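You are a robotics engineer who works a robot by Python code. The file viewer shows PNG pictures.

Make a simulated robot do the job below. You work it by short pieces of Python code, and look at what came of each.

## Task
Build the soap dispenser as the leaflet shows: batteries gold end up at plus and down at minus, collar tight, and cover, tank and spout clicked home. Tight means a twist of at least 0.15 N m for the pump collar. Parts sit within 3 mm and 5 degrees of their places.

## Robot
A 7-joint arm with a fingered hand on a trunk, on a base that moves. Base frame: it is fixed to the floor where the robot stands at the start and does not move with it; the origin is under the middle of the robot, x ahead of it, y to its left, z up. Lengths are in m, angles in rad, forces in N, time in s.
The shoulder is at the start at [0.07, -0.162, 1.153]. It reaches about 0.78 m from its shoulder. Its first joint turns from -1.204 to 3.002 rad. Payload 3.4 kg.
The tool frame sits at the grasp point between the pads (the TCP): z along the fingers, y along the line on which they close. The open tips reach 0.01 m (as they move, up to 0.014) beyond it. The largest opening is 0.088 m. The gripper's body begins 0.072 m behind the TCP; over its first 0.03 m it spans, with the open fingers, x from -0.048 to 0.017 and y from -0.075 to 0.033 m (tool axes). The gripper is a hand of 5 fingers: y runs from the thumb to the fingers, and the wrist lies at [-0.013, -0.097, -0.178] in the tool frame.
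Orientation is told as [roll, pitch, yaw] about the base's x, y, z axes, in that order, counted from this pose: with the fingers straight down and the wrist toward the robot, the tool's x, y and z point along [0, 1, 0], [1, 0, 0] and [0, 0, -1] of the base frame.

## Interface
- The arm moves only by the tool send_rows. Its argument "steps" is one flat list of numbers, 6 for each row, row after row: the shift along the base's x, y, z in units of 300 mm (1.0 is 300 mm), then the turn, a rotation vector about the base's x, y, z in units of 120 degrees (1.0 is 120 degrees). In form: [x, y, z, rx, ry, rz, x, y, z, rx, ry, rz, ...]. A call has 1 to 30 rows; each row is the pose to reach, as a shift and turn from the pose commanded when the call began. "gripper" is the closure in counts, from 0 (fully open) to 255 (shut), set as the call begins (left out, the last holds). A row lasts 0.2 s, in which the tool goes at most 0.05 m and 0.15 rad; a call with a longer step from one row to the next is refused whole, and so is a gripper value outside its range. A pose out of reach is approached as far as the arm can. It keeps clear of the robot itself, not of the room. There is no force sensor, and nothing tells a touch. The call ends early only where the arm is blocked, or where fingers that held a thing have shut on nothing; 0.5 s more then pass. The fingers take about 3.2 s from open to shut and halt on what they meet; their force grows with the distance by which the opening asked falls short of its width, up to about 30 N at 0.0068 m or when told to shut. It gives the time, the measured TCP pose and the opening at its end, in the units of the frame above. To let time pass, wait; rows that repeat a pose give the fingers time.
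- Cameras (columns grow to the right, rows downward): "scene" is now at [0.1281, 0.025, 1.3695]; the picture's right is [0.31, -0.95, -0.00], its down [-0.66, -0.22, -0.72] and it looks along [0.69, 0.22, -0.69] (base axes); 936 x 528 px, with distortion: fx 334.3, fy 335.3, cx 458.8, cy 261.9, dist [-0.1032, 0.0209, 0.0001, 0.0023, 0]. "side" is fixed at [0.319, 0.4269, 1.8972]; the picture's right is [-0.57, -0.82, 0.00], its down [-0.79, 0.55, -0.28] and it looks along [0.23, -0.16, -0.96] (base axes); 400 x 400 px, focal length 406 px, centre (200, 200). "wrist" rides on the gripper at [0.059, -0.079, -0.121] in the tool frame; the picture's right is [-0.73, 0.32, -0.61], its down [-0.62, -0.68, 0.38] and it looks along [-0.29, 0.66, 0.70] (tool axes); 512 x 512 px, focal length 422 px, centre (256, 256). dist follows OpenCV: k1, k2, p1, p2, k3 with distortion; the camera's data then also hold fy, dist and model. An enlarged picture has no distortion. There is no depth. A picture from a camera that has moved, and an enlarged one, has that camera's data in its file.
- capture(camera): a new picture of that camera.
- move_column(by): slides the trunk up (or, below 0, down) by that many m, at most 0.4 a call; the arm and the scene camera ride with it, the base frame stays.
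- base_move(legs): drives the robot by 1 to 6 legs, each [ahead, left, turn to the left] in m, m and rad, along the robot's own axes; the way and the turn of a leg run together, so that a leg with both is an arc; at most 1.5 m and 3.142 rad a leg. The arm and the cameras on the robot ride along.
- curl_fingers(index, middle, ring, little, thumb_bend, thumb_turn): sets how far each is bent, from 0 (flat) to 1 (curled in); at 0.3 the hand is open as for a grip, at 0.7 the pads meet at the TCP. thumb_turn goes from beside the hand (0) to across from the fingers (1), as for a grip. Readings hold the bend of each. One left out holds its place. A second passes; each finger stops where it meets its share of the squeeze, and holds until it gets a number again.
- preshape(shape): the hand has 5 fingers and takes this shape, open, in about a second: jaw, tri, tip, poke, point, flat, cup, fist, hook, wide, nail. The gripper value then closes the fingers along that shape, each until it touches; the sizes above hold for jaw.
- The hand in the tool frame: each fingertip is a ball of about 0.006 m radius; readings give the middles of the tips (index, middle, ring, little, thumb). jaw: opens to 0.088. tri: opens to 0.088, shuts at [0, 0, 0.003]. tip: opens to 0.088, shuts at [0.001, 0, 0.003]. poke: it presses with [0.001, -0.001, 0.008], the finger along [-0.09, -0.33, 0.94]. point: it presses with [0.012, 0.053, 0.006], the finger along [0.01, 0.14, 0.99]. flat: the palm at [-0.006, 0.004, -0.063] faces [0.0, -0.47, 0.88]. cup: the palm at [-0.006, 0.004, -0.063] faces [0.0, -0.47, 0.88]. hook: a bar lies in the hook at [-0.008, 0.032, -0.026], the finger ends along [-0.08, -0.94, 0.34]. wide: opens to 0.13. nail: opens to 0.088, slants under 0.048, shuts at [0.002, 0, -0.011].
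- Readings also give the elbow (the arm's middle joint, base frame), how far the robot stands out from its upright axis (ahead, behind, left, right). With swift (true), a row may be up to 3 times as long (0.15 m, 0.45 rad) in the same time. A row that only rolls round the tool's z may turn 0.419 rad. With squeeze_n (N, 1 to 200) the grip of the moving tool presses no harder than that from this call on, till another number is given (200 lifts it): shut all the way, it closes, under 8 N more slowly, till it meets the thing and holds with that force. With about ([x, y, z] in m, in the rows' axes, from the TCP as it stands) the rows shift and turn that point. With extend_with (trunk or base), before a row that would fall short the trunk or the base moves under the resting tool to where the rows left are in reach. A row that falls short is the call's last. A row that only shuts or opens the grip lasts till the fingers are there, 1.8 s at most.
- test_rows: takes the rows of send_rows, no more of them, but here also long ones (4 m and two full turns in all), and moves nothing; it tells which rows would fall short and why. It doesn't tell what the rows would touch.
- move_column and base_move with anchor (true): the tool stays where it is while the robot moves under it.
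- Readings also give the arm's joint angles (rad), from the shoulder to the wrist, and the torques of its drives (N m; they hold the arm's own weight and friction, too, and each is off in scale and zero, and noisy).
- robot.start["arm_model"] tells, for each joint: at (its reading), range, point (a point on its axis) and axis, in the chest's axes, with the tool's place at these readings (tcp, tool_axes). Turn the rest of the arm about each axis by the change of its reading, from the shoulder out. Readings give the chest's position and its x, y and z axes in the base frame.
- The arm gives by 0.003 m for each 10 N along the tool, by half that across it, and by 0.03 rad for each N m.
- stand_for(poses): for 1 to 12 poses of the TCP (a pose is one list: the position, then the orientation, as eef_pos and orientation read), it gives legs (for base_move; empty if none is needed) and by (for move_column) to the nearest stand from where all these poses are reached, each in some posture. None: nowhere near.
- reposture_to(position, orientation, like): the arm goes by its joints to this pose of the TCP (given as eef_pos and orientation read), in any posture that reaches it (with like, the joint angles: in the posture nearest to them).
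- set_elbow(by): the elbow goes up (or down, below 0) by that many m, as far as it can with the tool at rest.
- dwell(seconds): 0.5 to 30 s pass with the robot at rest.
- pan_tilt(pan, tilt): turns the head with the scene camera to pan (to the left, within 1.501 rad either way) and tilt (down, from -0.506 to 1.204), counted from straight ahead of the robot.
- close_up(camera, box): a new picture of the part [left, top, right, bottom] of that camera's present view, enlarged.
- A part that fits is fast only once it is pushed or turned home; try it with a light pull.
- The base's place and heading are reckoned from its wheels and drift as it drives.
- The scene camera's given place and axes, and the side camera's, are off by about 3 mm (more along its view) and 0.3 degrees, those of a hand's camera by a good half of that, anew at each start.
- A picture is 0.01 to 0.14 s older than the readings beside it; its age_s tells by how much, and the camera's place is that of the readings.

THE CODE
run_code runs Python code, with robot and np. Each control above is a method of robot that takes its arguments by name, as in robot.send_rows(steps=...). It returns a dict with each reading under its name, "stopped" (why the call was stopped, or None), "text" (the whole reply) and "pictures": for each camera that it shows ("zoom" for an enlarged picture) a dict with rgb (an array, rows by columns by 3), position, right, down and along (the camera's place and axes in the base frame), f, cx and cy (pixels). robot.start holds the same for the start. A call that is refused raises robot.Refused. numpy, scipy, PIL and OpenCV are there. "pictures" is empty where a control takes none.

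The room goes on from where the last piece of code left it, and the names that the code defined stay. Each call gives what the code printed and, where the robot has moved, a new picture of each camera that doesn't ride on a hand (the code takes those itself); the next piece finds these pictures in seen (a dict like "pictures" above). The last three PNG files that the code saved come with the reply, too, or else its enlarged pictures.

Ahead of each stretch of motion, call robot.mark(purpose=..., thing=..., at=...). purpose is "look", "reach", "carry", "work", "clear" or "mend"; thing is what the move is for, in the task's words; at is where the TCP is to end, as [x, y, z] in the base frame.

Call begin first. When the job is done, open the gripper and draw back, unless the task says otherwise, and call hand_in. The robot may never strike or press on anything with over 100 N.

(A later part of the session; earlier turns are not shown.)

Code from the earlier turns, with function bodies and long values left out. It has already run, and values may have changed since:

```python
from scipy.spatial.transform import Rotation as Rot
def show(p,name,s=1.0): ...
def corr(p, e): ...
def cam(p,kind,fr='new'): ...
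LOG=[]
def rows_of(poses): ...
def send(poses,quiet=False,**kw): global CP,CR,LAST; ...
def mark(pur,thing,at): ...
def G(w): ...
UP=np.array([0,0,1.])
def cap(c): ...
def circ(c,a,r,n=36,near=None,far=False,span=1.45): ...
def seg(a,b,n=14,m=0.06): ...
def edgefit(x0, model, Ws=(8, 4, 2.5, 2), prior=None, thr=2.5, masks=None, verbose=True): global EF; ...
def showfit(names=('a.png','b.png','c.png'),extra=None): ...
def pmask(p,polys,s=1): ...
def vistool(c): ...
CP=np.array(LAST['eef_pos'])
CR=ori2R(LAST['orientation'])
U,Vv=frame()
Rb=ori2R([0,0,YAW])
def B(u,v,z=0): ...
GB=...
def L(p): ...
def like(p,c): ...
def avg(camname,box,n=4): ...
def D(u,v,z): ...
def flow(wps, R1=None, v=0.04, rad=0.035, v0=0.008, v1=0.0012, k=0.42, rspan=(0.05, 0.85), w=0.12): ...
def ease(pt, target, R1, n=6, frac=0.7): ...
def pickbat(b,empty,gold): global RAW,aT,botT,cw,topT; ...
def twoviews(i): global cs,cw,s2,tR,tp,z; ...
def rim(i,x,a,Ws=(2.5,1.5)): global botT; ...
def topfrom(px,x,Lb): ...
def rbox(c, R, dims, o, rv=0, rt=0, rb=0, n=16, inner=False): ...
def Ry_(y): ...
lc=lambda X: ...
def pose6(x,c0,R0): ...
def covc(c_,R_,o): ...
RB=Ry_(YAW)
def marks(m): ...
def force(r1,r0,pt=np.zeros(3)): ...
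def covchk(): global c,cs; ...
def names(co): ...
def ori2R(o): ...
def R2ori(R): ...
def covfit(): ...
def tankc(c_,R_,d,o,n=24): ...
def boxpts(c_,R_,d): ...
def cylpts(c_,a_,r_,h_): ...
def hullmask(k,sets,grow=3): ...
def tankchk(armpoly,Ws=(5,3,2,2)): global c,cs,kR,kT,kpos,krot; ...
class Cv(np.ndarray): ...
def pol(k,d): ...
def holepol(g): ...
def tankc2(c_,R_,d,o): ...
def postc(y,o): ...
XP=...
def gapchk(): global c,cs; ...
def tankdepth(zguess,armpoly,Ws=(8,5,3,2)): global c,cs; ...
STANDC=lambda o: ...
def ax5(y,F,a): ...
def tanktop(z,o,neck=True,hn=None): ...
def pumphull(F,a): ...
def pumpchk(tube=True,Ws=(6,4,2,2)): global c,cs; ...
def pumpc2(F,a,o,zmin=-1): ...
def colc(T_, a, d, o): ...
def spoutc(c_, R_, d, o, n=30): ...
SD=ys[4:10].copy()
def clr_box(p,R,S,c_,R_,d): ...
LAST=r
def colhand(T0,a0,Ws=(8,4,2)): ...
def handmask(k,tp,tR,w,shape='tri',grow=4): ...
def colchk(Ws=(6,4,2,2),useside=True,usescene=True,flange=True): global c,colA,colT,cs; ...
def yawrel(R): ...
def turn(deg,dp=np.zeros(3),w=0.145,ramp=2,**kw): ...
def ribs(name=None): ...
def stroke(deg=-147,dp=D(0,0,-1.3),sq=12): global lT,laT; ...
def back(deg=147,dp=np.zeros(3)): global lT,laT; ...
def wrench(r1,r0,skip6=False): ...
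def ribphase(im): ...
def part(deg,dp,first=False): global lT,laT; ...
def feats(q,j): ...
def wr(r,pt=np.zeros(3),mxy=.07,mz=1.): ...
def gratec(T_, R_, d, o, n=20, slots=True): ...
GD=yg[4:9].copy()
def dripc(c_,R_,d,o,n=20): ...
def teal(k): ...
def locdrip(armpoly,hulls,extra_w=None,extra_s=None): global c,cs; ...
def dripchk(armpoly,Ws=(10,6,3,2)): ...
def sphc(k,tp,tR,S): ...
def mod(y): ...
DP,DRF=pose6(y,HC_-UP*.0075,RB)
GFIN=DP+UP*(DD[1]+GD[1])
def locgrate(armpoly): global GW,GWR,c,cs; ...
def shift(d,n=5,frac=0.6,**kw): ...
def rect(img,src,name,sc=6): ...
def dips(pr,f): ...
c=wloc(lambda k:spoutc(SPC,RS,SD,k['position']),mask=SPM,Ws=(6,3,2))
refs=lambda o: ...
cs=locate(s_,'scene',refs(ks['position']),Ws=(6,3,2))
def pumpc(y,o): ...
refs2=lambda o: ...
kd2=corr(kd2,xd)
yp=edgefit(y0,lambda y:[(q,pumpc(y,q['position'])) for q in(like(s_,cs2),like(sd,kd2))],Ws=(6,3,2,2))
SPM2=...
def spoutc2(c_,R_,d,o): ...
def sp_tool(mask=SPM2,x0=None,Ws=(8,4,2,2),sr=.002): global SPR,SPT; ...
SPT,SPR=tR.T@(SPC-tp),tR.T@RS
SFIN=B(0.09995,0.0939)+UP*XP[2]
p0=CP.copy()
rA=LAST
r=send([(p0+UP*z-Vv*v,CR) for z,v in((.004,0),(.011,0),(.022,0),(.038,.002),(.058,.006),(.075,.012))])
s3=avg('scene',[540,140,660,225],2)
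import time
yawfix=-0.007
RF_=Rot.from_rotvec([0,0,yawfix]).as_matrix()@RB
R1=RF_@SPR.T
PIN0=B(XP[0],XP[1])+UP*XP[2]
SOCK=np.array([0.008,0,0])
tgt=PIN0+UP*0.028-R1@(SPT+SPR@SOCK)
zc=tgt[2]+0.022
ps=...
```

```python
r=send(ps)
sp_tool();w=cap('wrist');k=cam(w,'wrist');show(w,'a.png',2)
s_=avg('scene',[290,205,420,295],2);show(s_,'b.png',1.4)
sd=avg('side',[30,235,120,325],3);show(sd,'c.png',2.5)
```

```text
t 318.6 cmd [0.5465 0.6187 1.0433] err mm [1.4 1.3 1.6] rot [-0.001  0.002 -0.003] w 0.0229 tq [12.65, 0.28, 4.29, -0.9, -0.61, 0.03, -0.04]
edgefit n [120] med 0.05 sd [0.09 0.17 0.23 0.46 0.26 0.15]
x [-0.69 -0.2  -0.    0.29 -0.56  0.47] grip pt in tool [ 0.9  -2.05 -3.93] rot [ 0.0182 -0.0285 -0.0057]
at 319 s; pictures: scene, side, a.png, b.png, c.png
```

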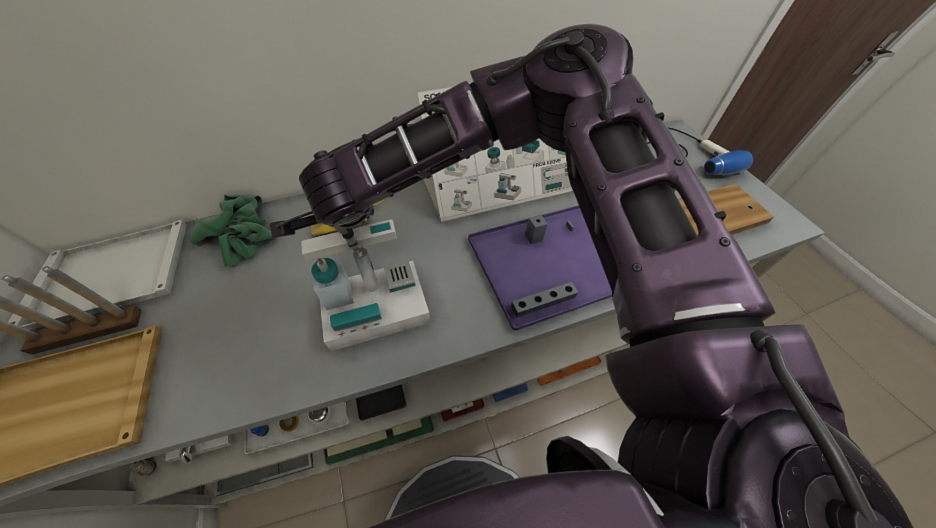

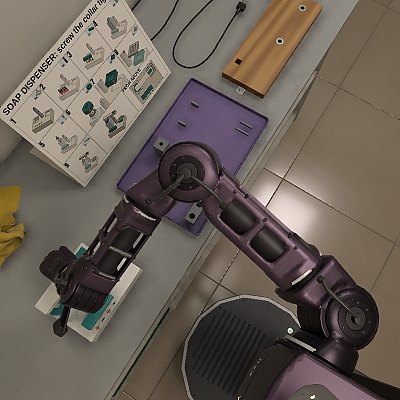

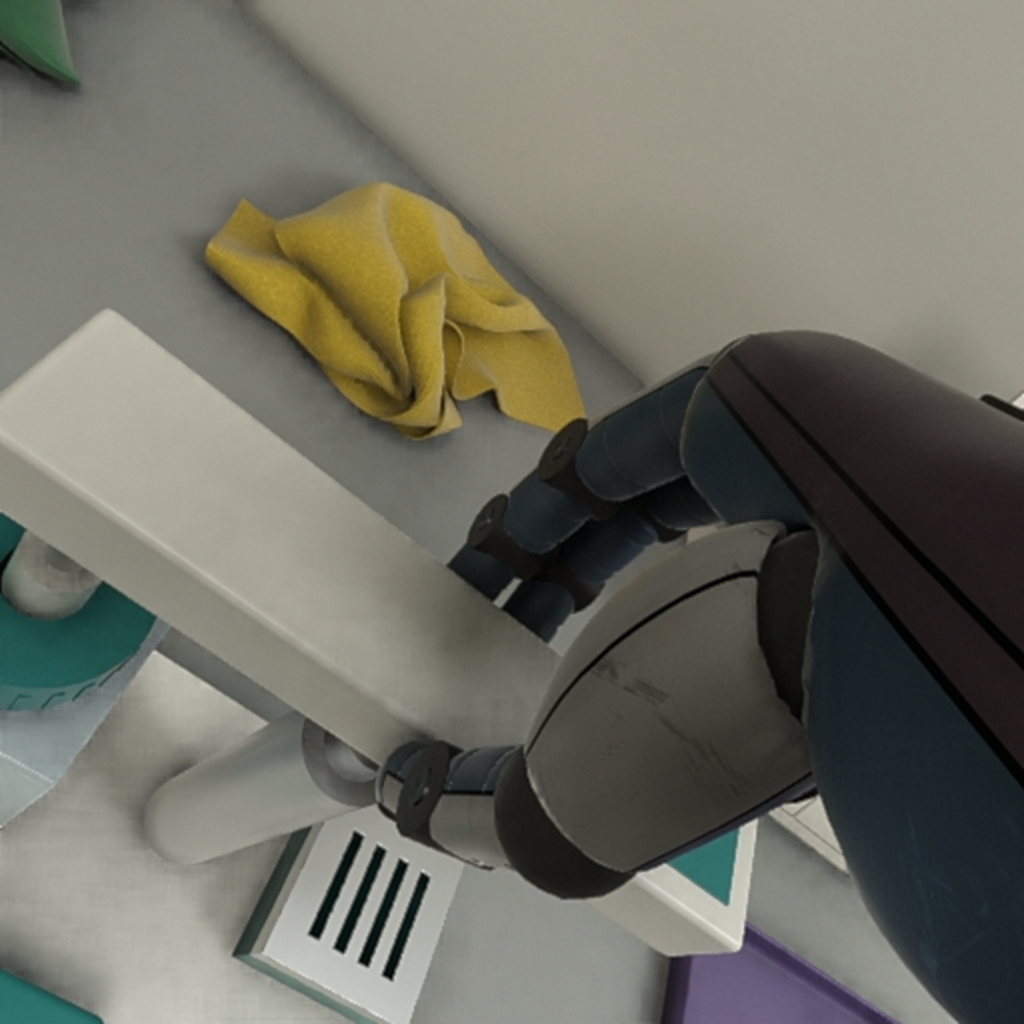

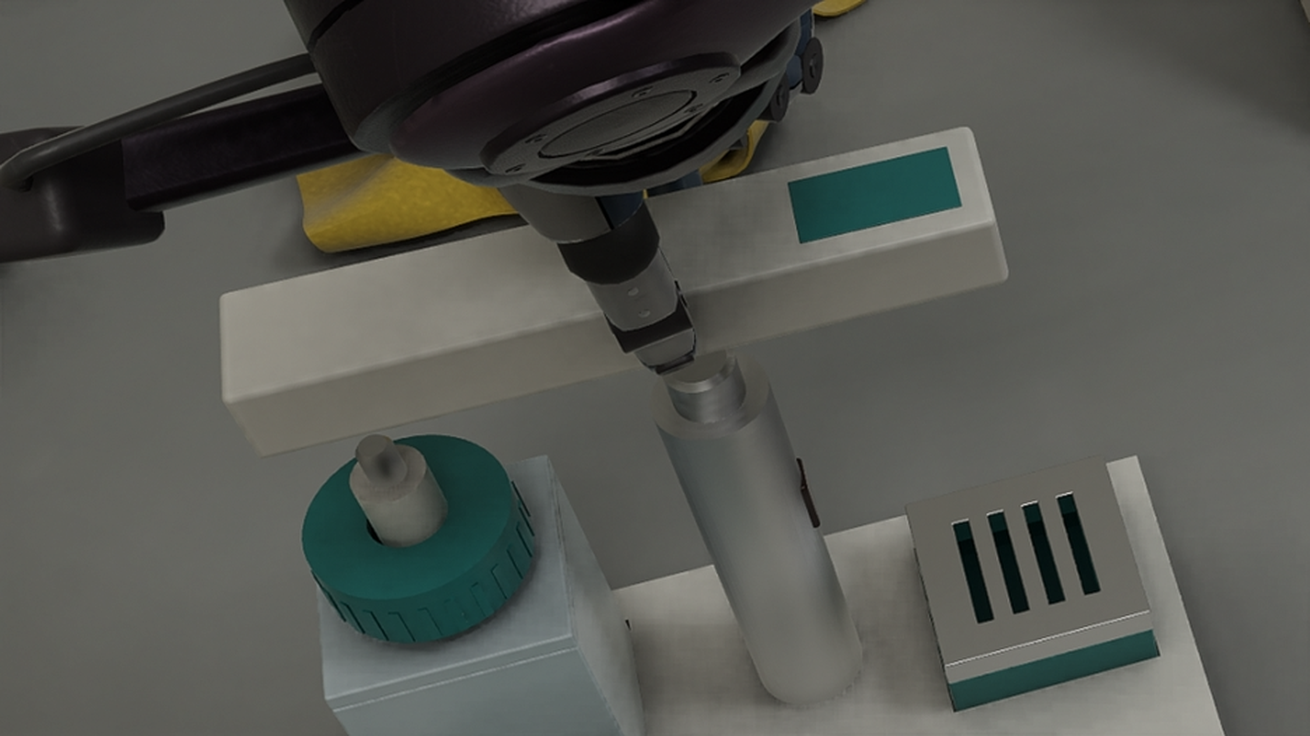

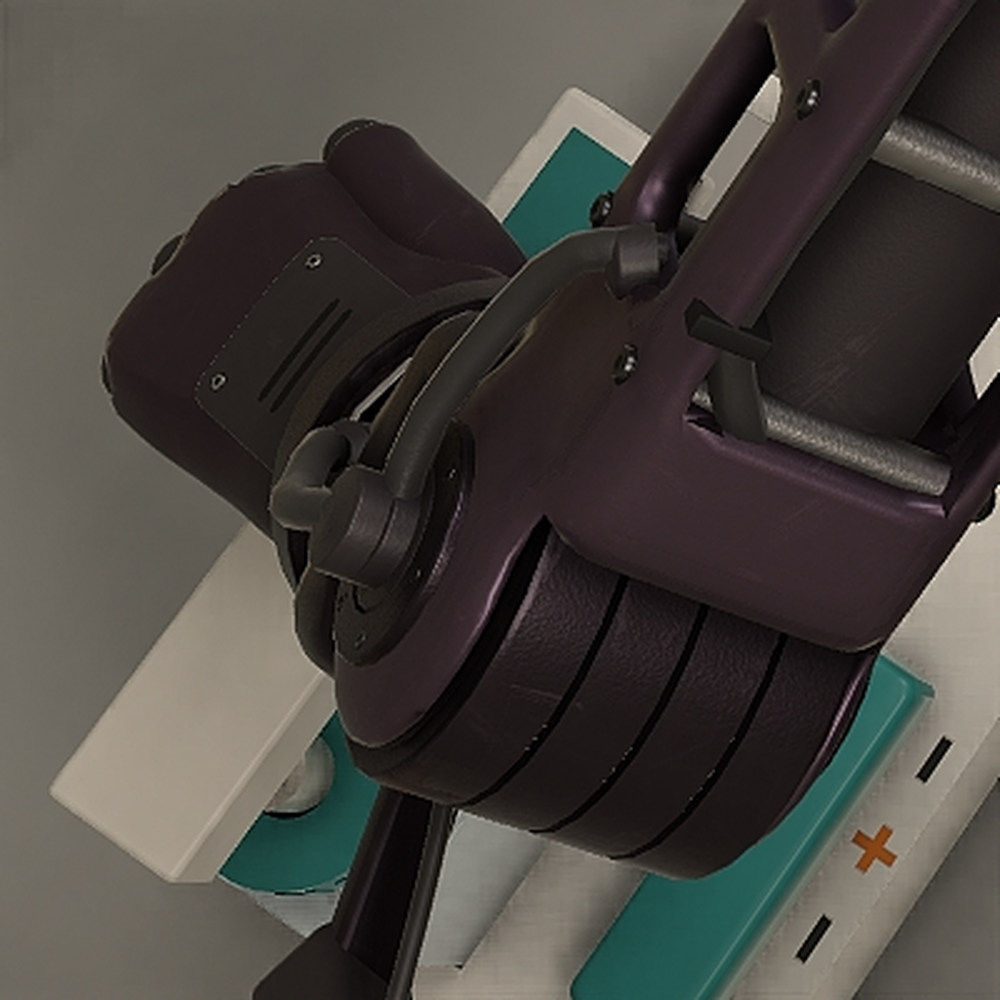

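```python
SPBOX=[290,205,420,295];SDBOX=[30,235,120,325]
ARM5=[[(0,120),(275,50),(275,0),(830,0),(830,90),(790,130),(700,190),(655,205),(690,280),(702,350),(660,382),(615,352),(550,245),(495,195),(385,160),(170,215),(165,245),(0,270)]]
ARM5D=[[(700,150),(745,0),(1000,0),(1000,520),(880,660),(860,730),(740,880),(640,890),(460,815),(430,1000),(235,1000),(320,915),(375,790),(340,760),(325,685),(290,640),(262,545),(95,400),(100,320),(220,180),(350,110),(400,125),(530,250),(580,222),(610,185),(650,130)]]
def refS(o,y,kind):
    out=postc(XP,o)+gratec(GFIN,DRF,GD,o)[-16:]+pumpc(y,o)[:4]+[circ(B(y[4],y[5])+UP*y[6],UP,y[7],60,near=o,span=2.3),pol(seg(B(.069,GB[3]),B(.085,GB[3]),12),Vv)]
    if kind=='scene': out+=[pol(seg(B(GB[1],.02),B(GB[1],.12),20),U)]+pumpc(y,o)[4:7]
    return out
def locspout(arm_s,arm_d,freey=False,Ws=(6,4,2,2)):
    global c,cs,SW,SWR,yp,SPT,SPR
    sp_tool()
    w=cap('wrist');k=cam(w,'wrist');s_=avg('scene',SPBOX,3);ks=cam(s_,'scene');sd=avg('side',SDBOX,3);kd=like(sd,kd2)
    hm,sm,dm=pmask(w,SPM2,2),pmask(s_,arm_s,1.4),pmask(sd,arm_d,2.5)
    tp,tR=vistool(k);S0,R0=tp+tR@SPT,tR@SPR
    sh=lambda q,g:hullmask(q,[boxpts(S0,R0,SD[:3])],g)
    def model(x):
        a,b=corr(k,x[6:12]),corr(ks,x[12:18]);tp,tR=vistool(a);p_,R_=pose6(x,tp+tR@SPT,tR@SPR);y=yp+x[18:26]
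        return [(a,spoutc(p_,R_,SD,a['position'])),(b,spoutc(p_,R_,SD,b['position'])),(kd,spoutc(p_,R_,SD,kd['position'])),(a,refS(k['position'],y,'wrist')),(b,refS(ks['position'],y,'scene'))]
    sg=np.array([.002]*3+[.001]*3+[.0015]*3+[.0015]*3+[.001]*3+[.0012]*3+[.001 if freey else .00002]*8)
    x=edgefit(np.zeros(26),model,Ws=Ws,prior=lambda x:x/sg,masks=[hm,sm,dm,hm|sh(k,4),sm|sh(ks,8)])
    c,cs=corr(k,x[6:12]),corr(ks,x[12:18]);tp,tR=vistool(c);SW,SWR=pose6(x,tp+tR@SPT,tR@SPR)
    print((x*1000).round(2))
    if freey: yp=yp+x[18:26];print('pump',(yp*1000).round(2))
    print('socket - pin (u,v,z)',(RB.T@(SW+SWR@SOCK-PIN0)*1000).round(2),' stem socket',L(SW+SWR@np.array([-.062,0,0])).round(2),'rot uvz',(RB.T@Rot.from_matrix(SWR@RB.T).as_rotvec()).round(4))
    return x
x=locspout(ARM5,ARM5D,True,Ws=(8,5,3,2,2));showfit(('x.png','y.png','c.png','a.png','b.png'))
showfit(('x.png','y.png','c.png','a.png','b.png'),extra=spoutc(SW,SWR,SD,cs['position']))
```

```text
edgefit n [121] med 0.02 sd [0.09 0.17 0.23 0.46 0.26 0.15]
x [-0.    0.01  0.01 -0.02 -0.01  0.  ] grip pt in tool [ 0.91 -2.05 -3.92] rot [ 0.0178 -0.0287 -0.0056]
edgefit n [121, 200, 139, 170, 299] med 0.24 sd [0.09 0.07 0.13 0.15 0.25 0.08 0.26 0.22 0.25 1.05 1.08 0.97 0.44 0.48 0.34 0.68 0.69 0.74 0.1  0.27 0.41 1.   0.12 0.32 0.4  0.07]
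[ 0.   -0.03  0.13  0.19 -0.18  0.1  -1.59 -0.45 -0.3   1.11 -0.76 -1.81 -0.91  0.22  0.93  0.99  0.27 -2.4   0.15 -0.68  0.81 -0.    0.06 -0.44  0.51 -0.06]
pump [ 38.16  94.72 107.47 116.58  37.54  94.55  92.68  22.5 ]
socket - pin (u,v,z) [-0.97  0.91 28.66]  stem socket [ 36.99  95.71 136.44] rot uvz [-0.001  -0.0108 -0.0145]
at 319 s; pictures: c.png, a.png, b.png
```

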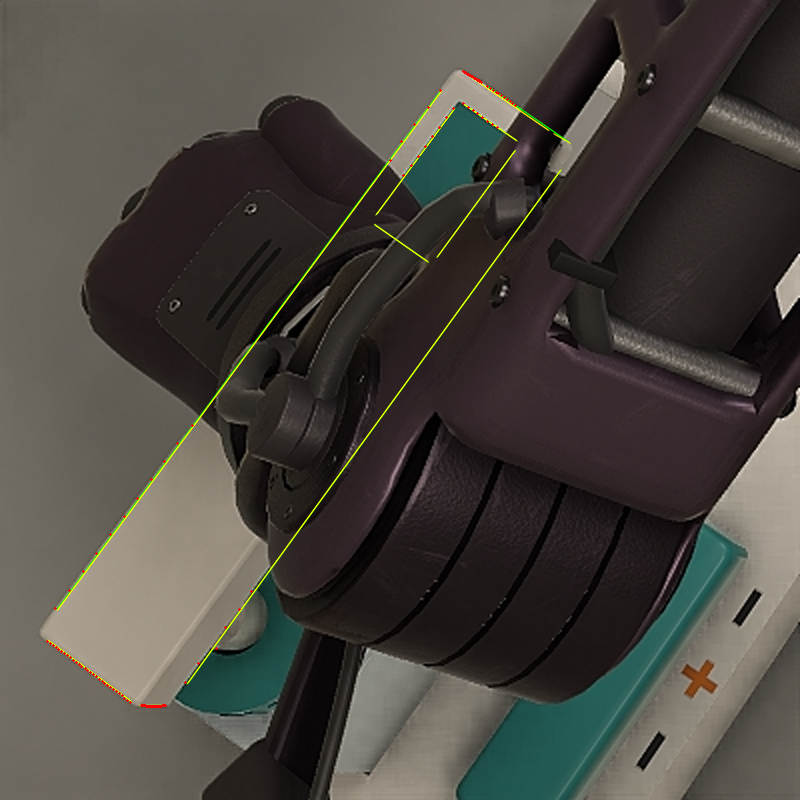

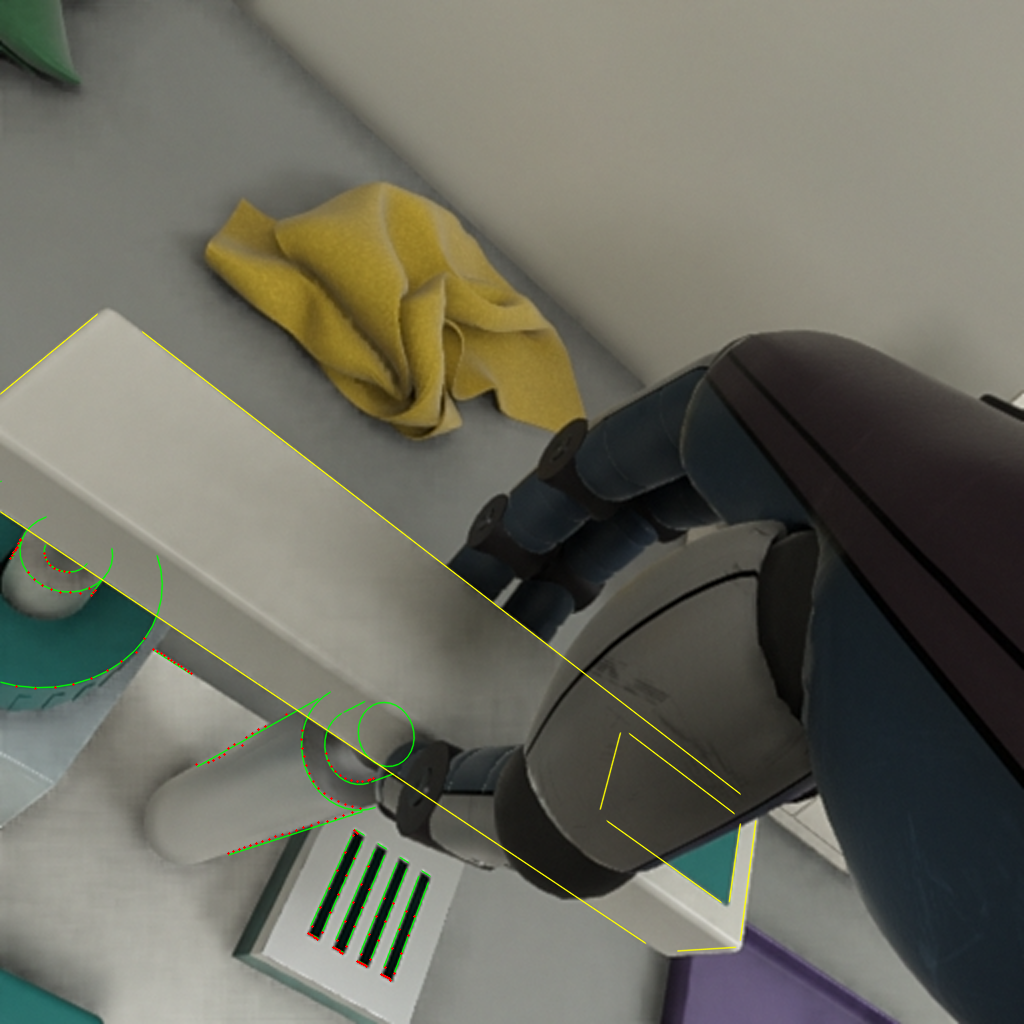

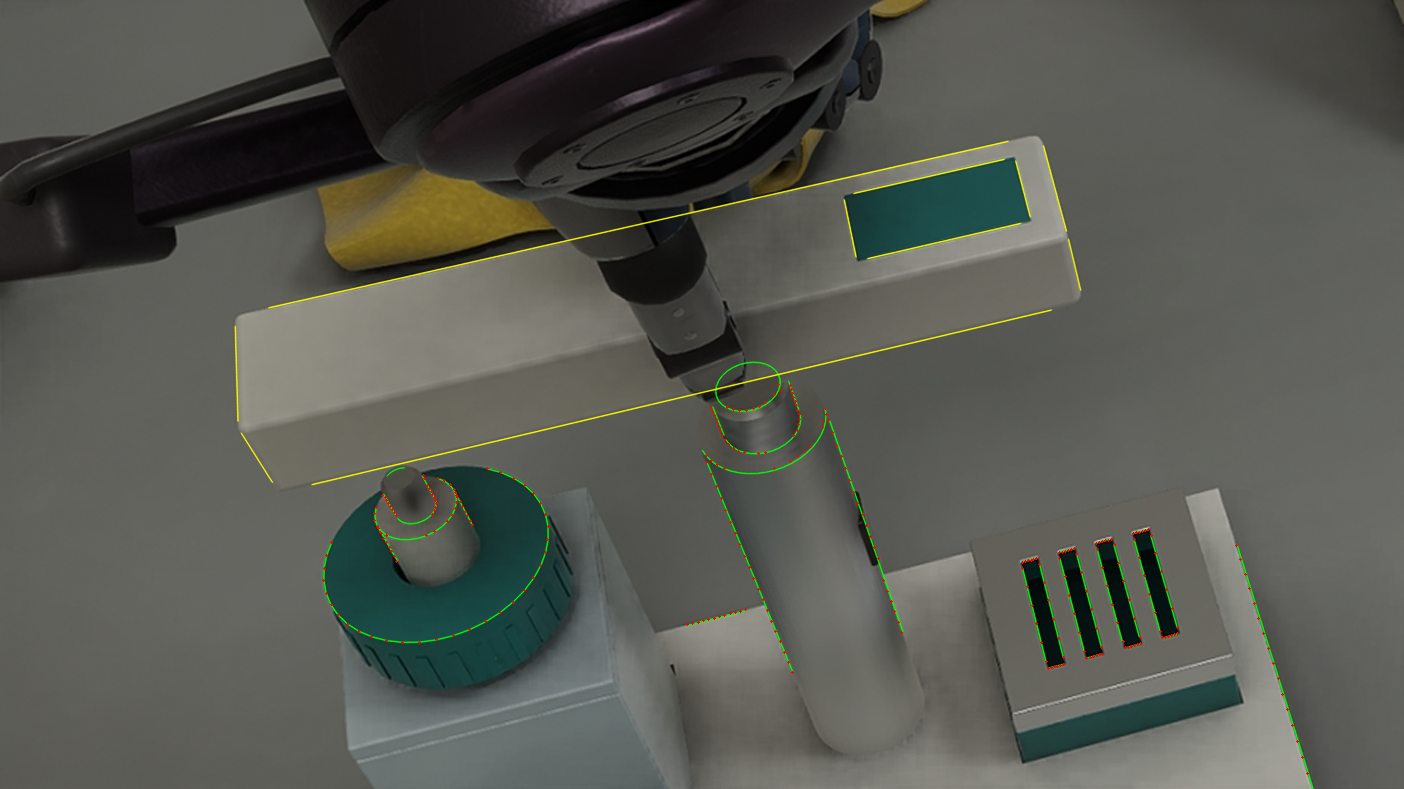

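```python
Rfix=Rot.from_rotvec(RB@np.array([0,0.0108,0.003])).as_matrix()
pt=SPT+SPR@SOCK;now=CP+CR@pt
r0=send(ease(pt,now+(PIN0+UP*0.0155-(SW+SWR@SOCK)),Rfix@CR,6,0.6))
def mv(P_,dx,dy): return [[(x_+dx,y_+dy) for x_,y_ in q] for q in P_]
A6=ARM5+mv(ARM5,15,42);A6D=ARM5D+mv(ARM5D,22,8)
x=locspout(A6,A6D,False,Ws=(8,5,3,2,2))
showfit(('x.png','y.png','c.png','a.png','b.png'),extra=spoutc(SW,SWR,SD,cs['position']))
```

```text
t 320.1 cmd [0.5461 0.6173 1.0302] err mm [-0.8  0.7  0.3] rot [-0.001 -0.005 -0.006] w 0.023 tq [12.99, -0.24, 4.24, -0.52, -0.6, -0.08, 0.05]
edgefit n [119] med 0.04 sd [0.08 0.17 0.23 0.47 0.26 0.15]
x [ 0.05 -0.01  0.03 -0.12  0.45  0.19] grip pt in tool [ 0.78 -2.14 -3.83] rot [ 0.0154 -0.0198 -0.0019]
edgefit n [120, 186, 131, 98, 234] med 0.24 sd [0.09 0.07 0.13 0.15 0.26 0.08 0.26 0.21 0.23 1.07 1.15 0.95 0.46 0.49 0.28 0.68 0.7  0.63 0.02 0.02 0.02 0.02 0.02 0.02 0.02 0.02]
[-0.   -0.02  0.11  0.2  -0.27  0.09 -0.54  0.15  0.03  1.48 -0.13 -1.72 -0.95  0.17  1.11  0.88  0.16 -2.22 -0.    0.    0.   -0.    0.    0.   -0.   -0.  ]
socket - pin (u,v,z) [ 0.73 -0.41 14.86]  stem socket [ 38.7   94.73 123.83] rot uvz [ 0.004   0.0063 -0.0194]
at 320 s; pictures: scene, side, c.png, a.png, b.png
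```

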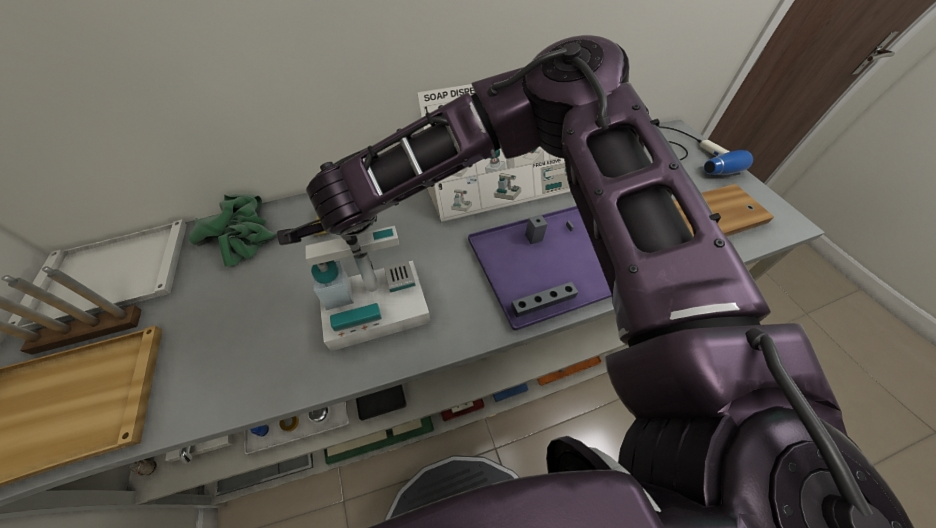

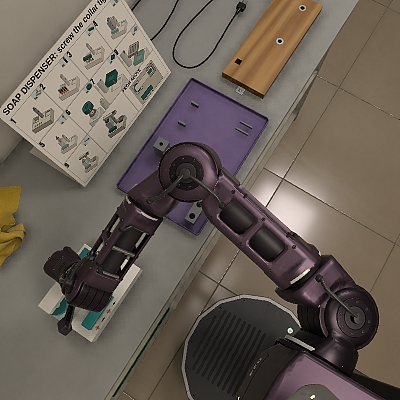

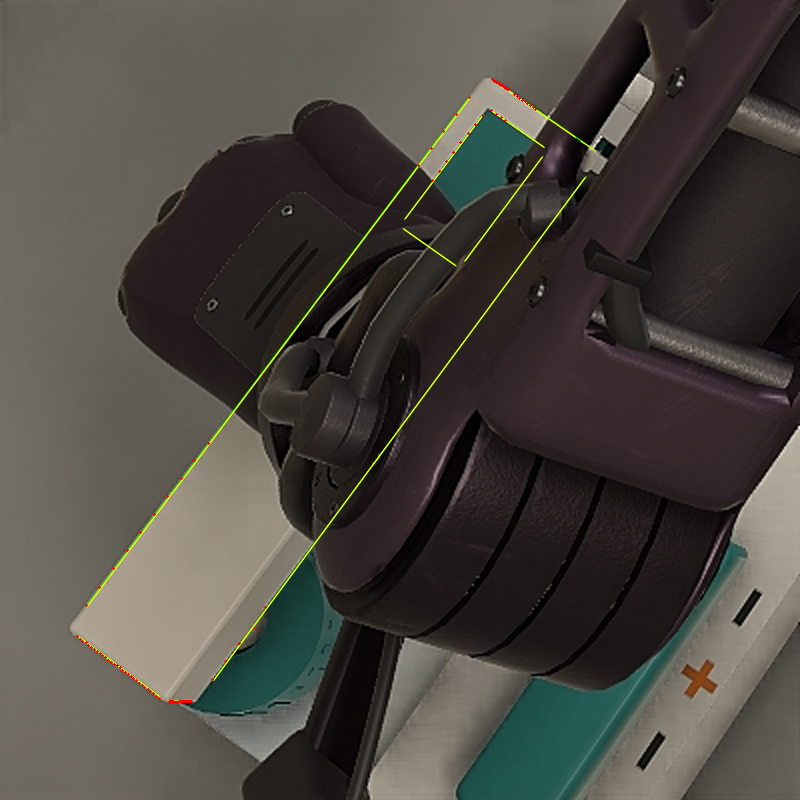

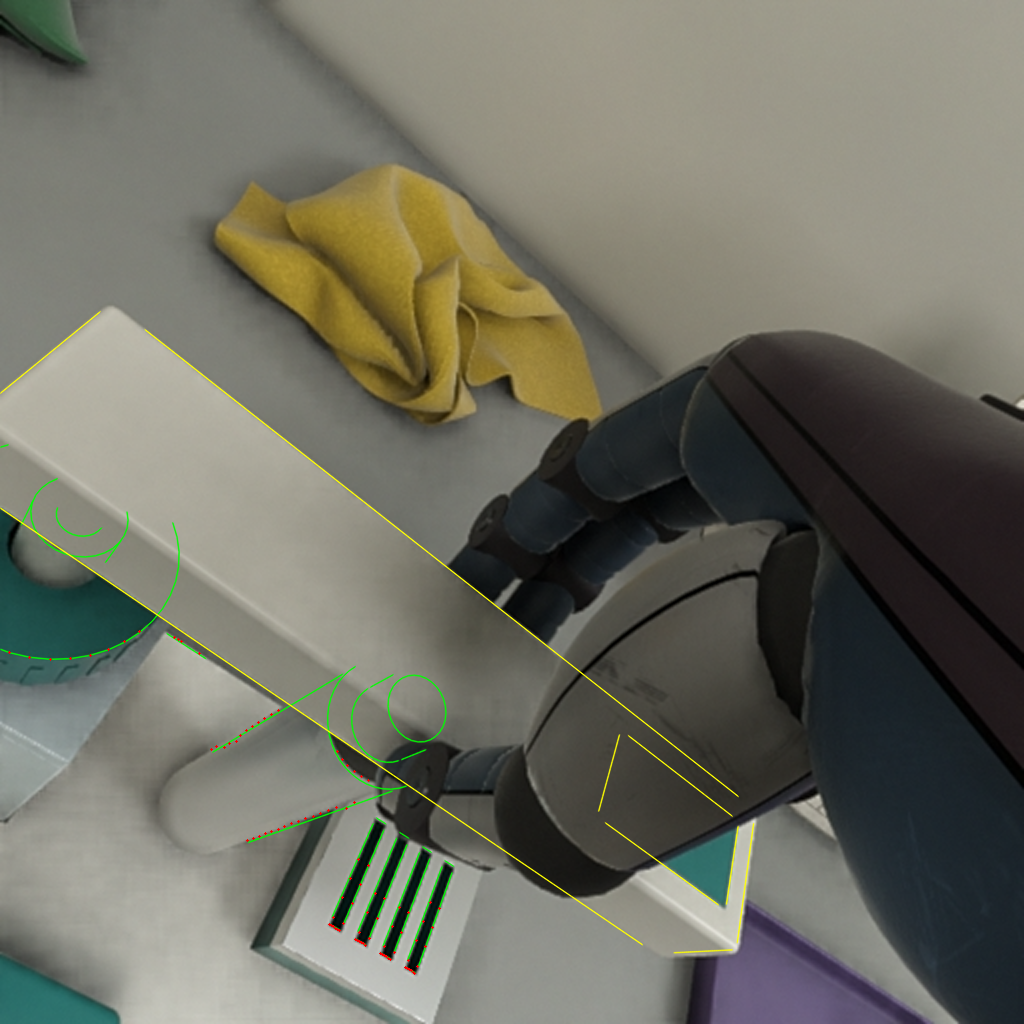

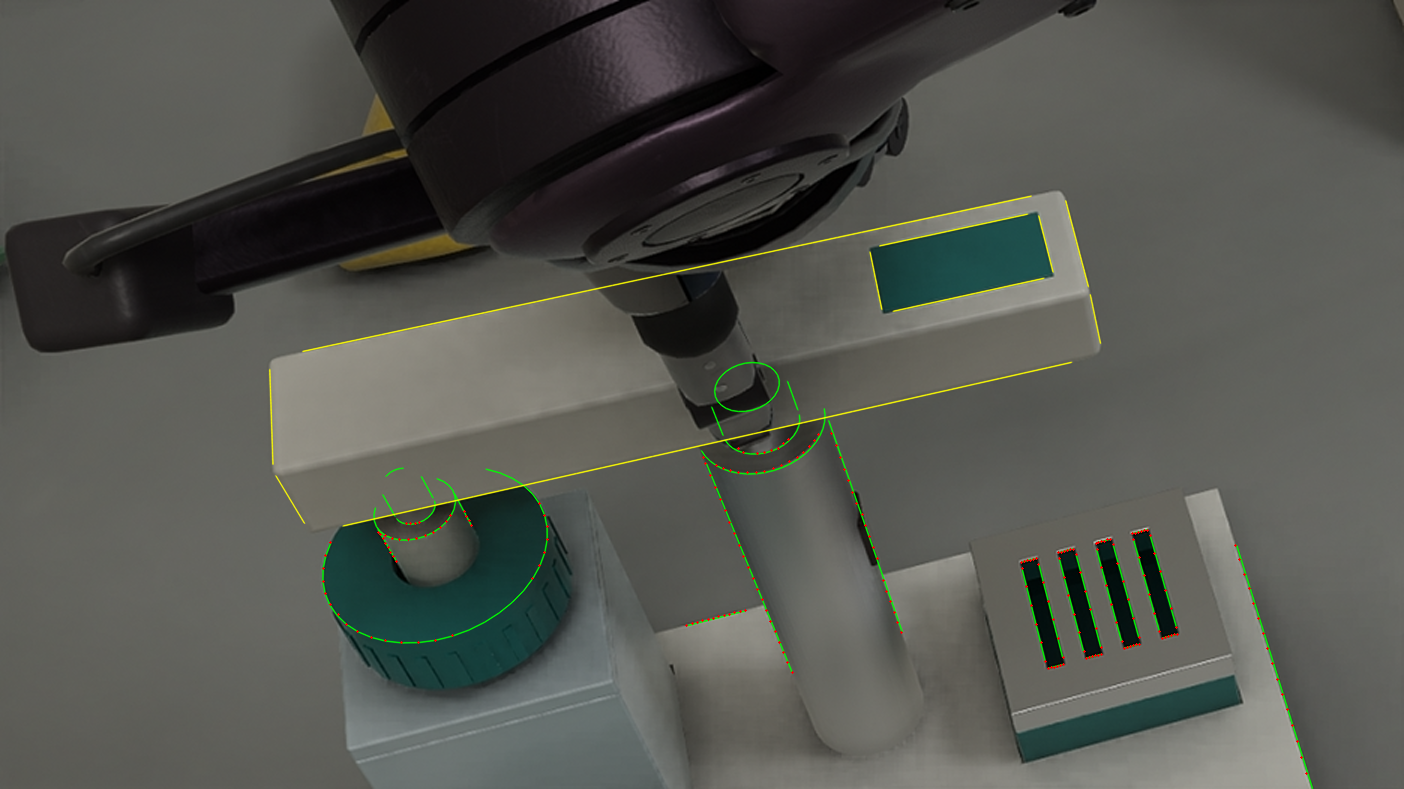

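```python
pt=SPT+SPR@SOCK;now=CP+CR@pt
r1=send(ease(pt,now+D(-0.55,0.3,-11.5),Rot.from_rotvec([0,0,0.006]).as_matrix()@CR,7,0.25))
print(wr(r0),wr(r1))
A7=mv(ARM5,25,65)+mv(ARM5,42,110)+mv(ARM5,35,90);A7D=mv(ARM5D,40,0)+mv(ARM5D,62,5)
x=locspout(A7,A7D,False,Ws=(8,5,3,2,2))
showfit(('x.png','y.png','c.png','a.png','b.png'),extra=spoutc(SW,SWR,SD,cs['position']))
```

```text
t 321.8 cmd [0.5462 0.6179 1.0187] err mm [-0.1  2.4  0.4] rot [-0.003 -0.002 -0.004] w 0.023 tq [13.08, -0.47, 4.43, -0.9, -0.61, -0.01, -0.01]
(array([ 0.23, -0.05,  0.13, -0.05,  0.01,  0.03]), np.float64(0.055)) (array([ 0.51, -0.81,  0.09,  0.01,  0.02, -0.03]), np.float64(0.055))
edgefit n [119] med 0.02 sd [0.09 0.19 0.25 0.47 0.28 0.16]
x [ 0.03  0.09  0.09 -0.03 -0.07 -0.01] grip pt in tool [ 0.83 -2.05 -3.75] rot [ 0.0148 -0.0212 -0.002 ]
edgefit n [119, 185, 133, 77, 164] med 0.23 sd [0.09 0.07 0.13 0.15 0.27 0.08 0.28 0.22 0.26 1.1  1.24 1.03 0.48 0.55 0.37 0.79 0.73 0.8  0.02 0.02 0.02 0.02 0.02 0.02 0.02 0.02]
[-0.07 -0.08  0.15  0.17 -0.01  0.12  1.27 -1.32 -0.04  1.12 -0.58 -1.62 -1.23 -0.29  0.63  0.1   0.8  -1.22  0.    0.    0.   -0.   -0.    0.    0.   -0.  ]
socket - pin (u,v,z) [-0.32  0.54  3.42]  stem socket [ 37.64  95.03 112.53] rot uvz [-0.0005  0.0082 -0.01  ]
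at 322 s; pictures: scene, side, c.png, a.png, b.png
```

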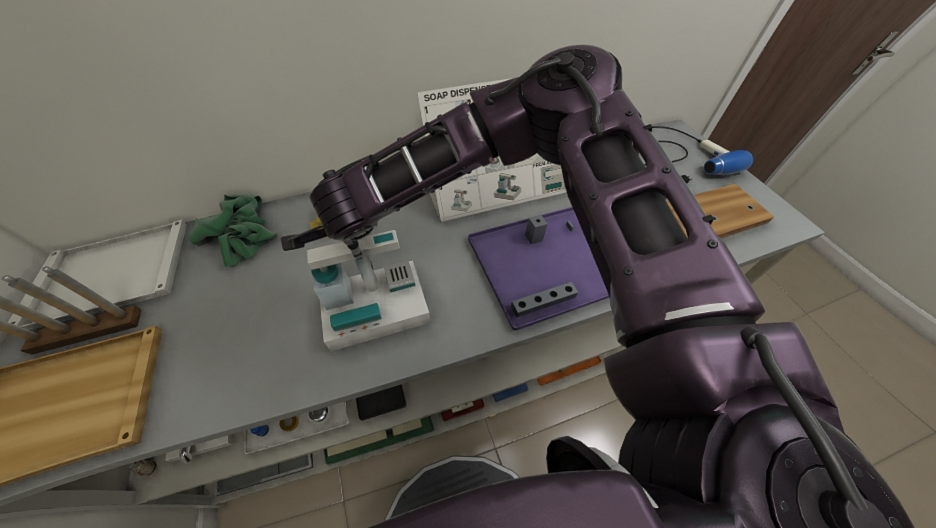

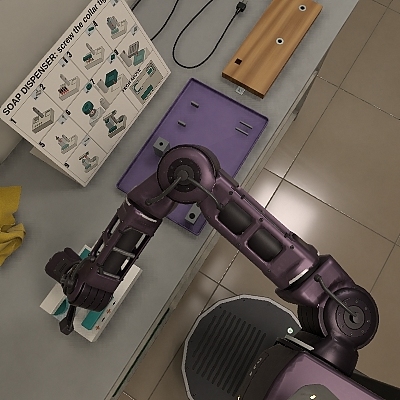

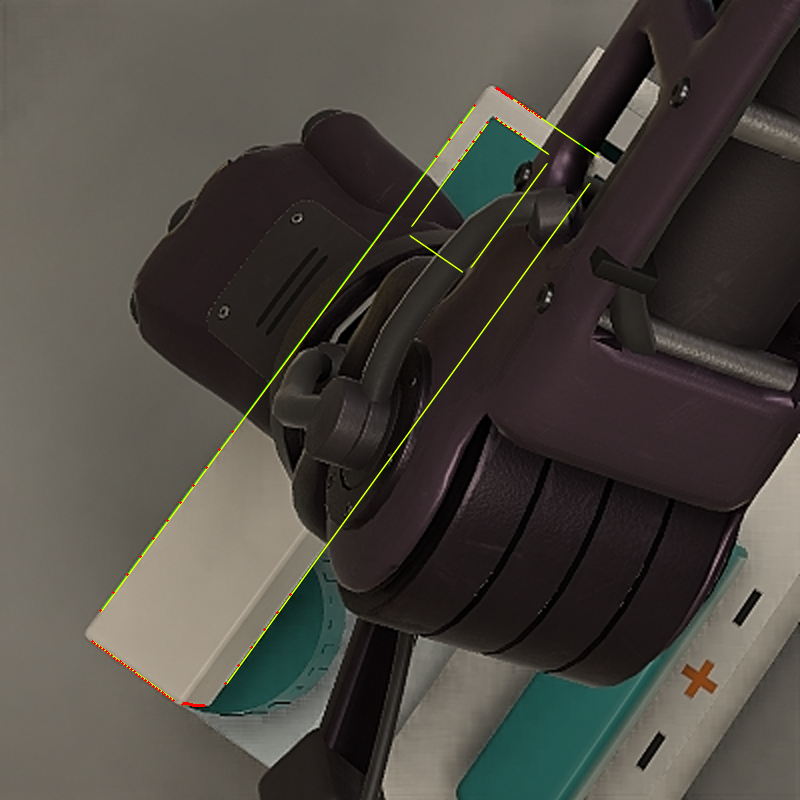

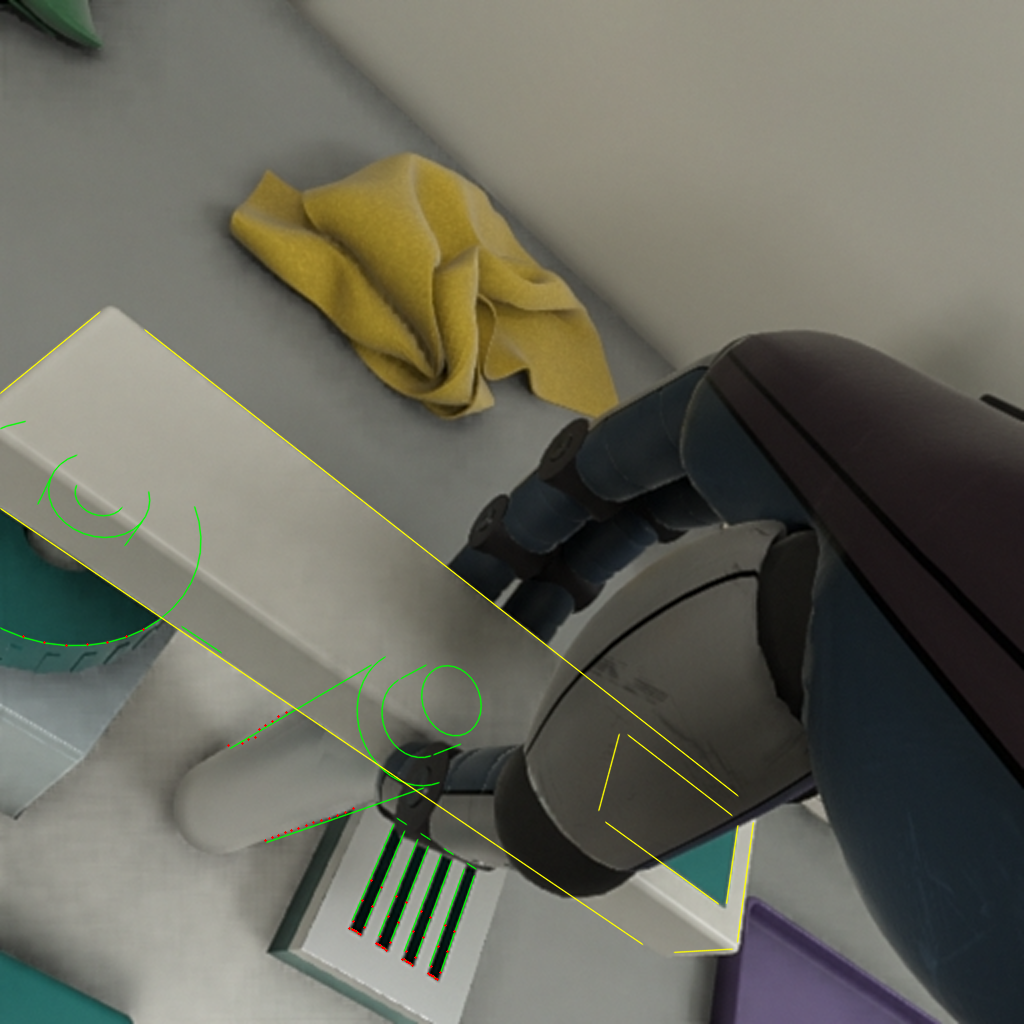

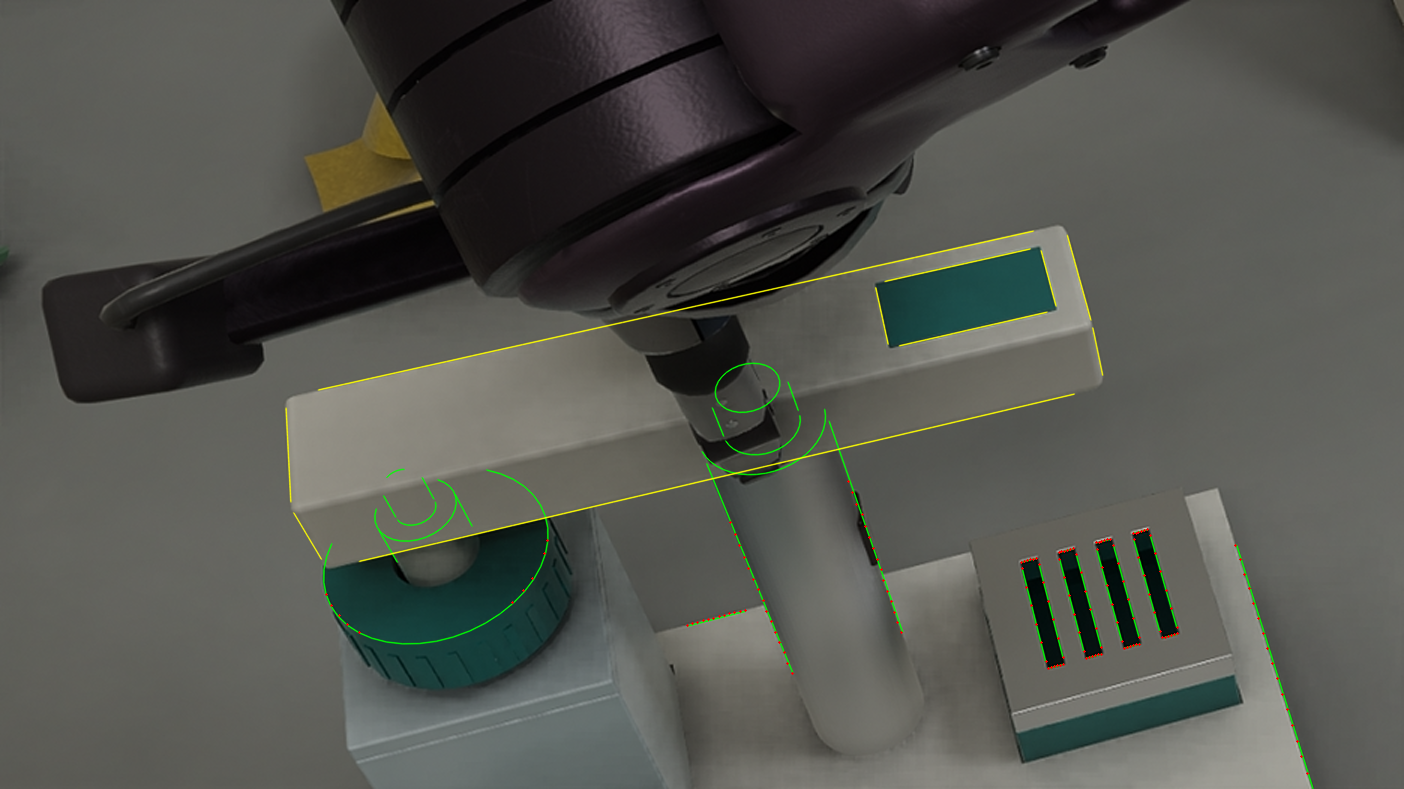

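```python
for l in LOG:
    t=l[2]['time']
    if 139<t<144 or 158<t<172: print(t,L(l[0]).round(1),(RB.T@(np.array(l[2]['eef_pos'])-l[0])*1000).round(1),l[2]['gripper_width'],wr(l[2])[0])
```

```text
139.2 [66.3 28.5 22.1] [-0.6 -1.1  1.3] 0.0222 [ 0.14 -0.3   0.45 -0.03 -0.04  0.  ]
141.1 [66.2 28.1 10.6] [-0.7  0.1  6.4] 0.0227 [-0.33  0.17  9.9   0.01  0.   -0.  ]
142.2 [66.2 28.1  4.1] [-0.6  0.1 10.8] 0.0229 [-0.19  0.45 19.83  0.03  0.02  0.05]
143.5 [66.2 28.1 18.9] [-1.6 -0.3 -3.3] 0.0206 [-1.13 -0.37 -3.85 -0.01 -0.02  0.02]
158.4 [41.7 95.8 96.9] [-1.7  2.3  0.4] 0.0464 [-0.41  0.47 -1.5  -0.03 -0.02  0.02]
159.5 [40.5 96.6 91.2] [ 0.8 -0.9  1.4] 0.0464 [ 0.59 -0.83 -0.09  0.02  0.   -0.03]
161.3 [40.6 96.4 87.9] [-0.6 -1.2 -0.6] 0.0464 [-0.42  0.48 -1.62 -0.04 -0.02  0.01]
163.9 [40.9 96.4 52.4] [-1.8 -1.5 10.3] 0.0469 [ 2.04 -0.33 17.37  0.04  0.04  0.03]
165.2 [40.9 96.4 67.6] [ 0.2 -0.2 -2.9] 0.0457 [-0.99 -0.76 -7.02 -0.06 -0.03  0.  ]
166.1 [40.9 96.4 65.6] [-1.7  0.   0.1] 0.0661 [-0.64  1.33 -1.72  0.   -0.01  0.03]
170.7 [499.1 137.9 116.8] [-2.1  0.8 -1.5] 0.0645 [ 0.09 -0.13  0.27  0.    0.06  0.06]
at 322 s; pictures: none, as the robot has not moved
```

```python
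p0=CP.copy();mark('work','spout',p0-UP*0.0075)
r2=send([(p0+D(0,-0.3,-z),CR) for z in(2,4.5,7.5,10.5,13.5,15.5,16.5)],squeeze_n=25)
print(wr(r2))
A8=mv(ARM5,40,105)+mv(ARM5,52,150)+mv(ARM5,35,90);A8D=mv(ARM5D,55,0)+mv(ARM5D,80,10)
x=locspout(A8,A8D,False,Ws=(8,5,3,2,2))
showfit(('x.png','y.png','c.png','a.png','b.png'),extra=spoutc(SW,SWR,SD,cs['position']))
```

```text
t 323.7 cmd [0.5459 0.6178 1.0022] err mm [-0.8  1.1 11.4] rot [ 0.008 -0.007 -0.002] w 0.024 tq [4.55, -0.8, -0.7, 1.23, 1.5, 0.27, -0.21]
(array([ 0.15,  2.31, 16.64,  0.09,  0.  , -0.04]), np.float64(0.055))
edgefit n [91] med 0.17 sd [0.11 0.28 0.37 0.79 0.38 0.2 ]
x [ 0.75  0.48 -0.73  0.36  1.24  0.02] grip pt in tool [ 1.09 -1.43 -4.31] rot [ 0.022   0.0035 -0.0018]
edgefit n [120, 174, 137, 73, 163] med 0.23 sd [0.09 0.07 0.13 0.15 0.28 0.08 0.28 0.21 0.25 1.09 1.25 1.   0.49 0.55 0.35 0.78 0.75 0.76 0.02 0.02 0.02 0.02 0.02 0.02 0.02 0.02]
[ 0.11 -0.56  2.21 -1.53 -0.53  0.14 -0.92  0.34  0.5   0.68 -0.81 -0.9  -1.08 -0.25  0.76  0.24  0.44 -1.56  0.    0.    0.    0.   -0.    0.    0.   -0.  ]
socket - pin (u,v,z) [-0.2   0.7   0.01]  stem socket [ 37.76  95.16 108.62] rot uvz [-0.0021  0.0011 -0.0095]
at 324 s; pictures: scene, side, c.png, a.png, b.png
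```

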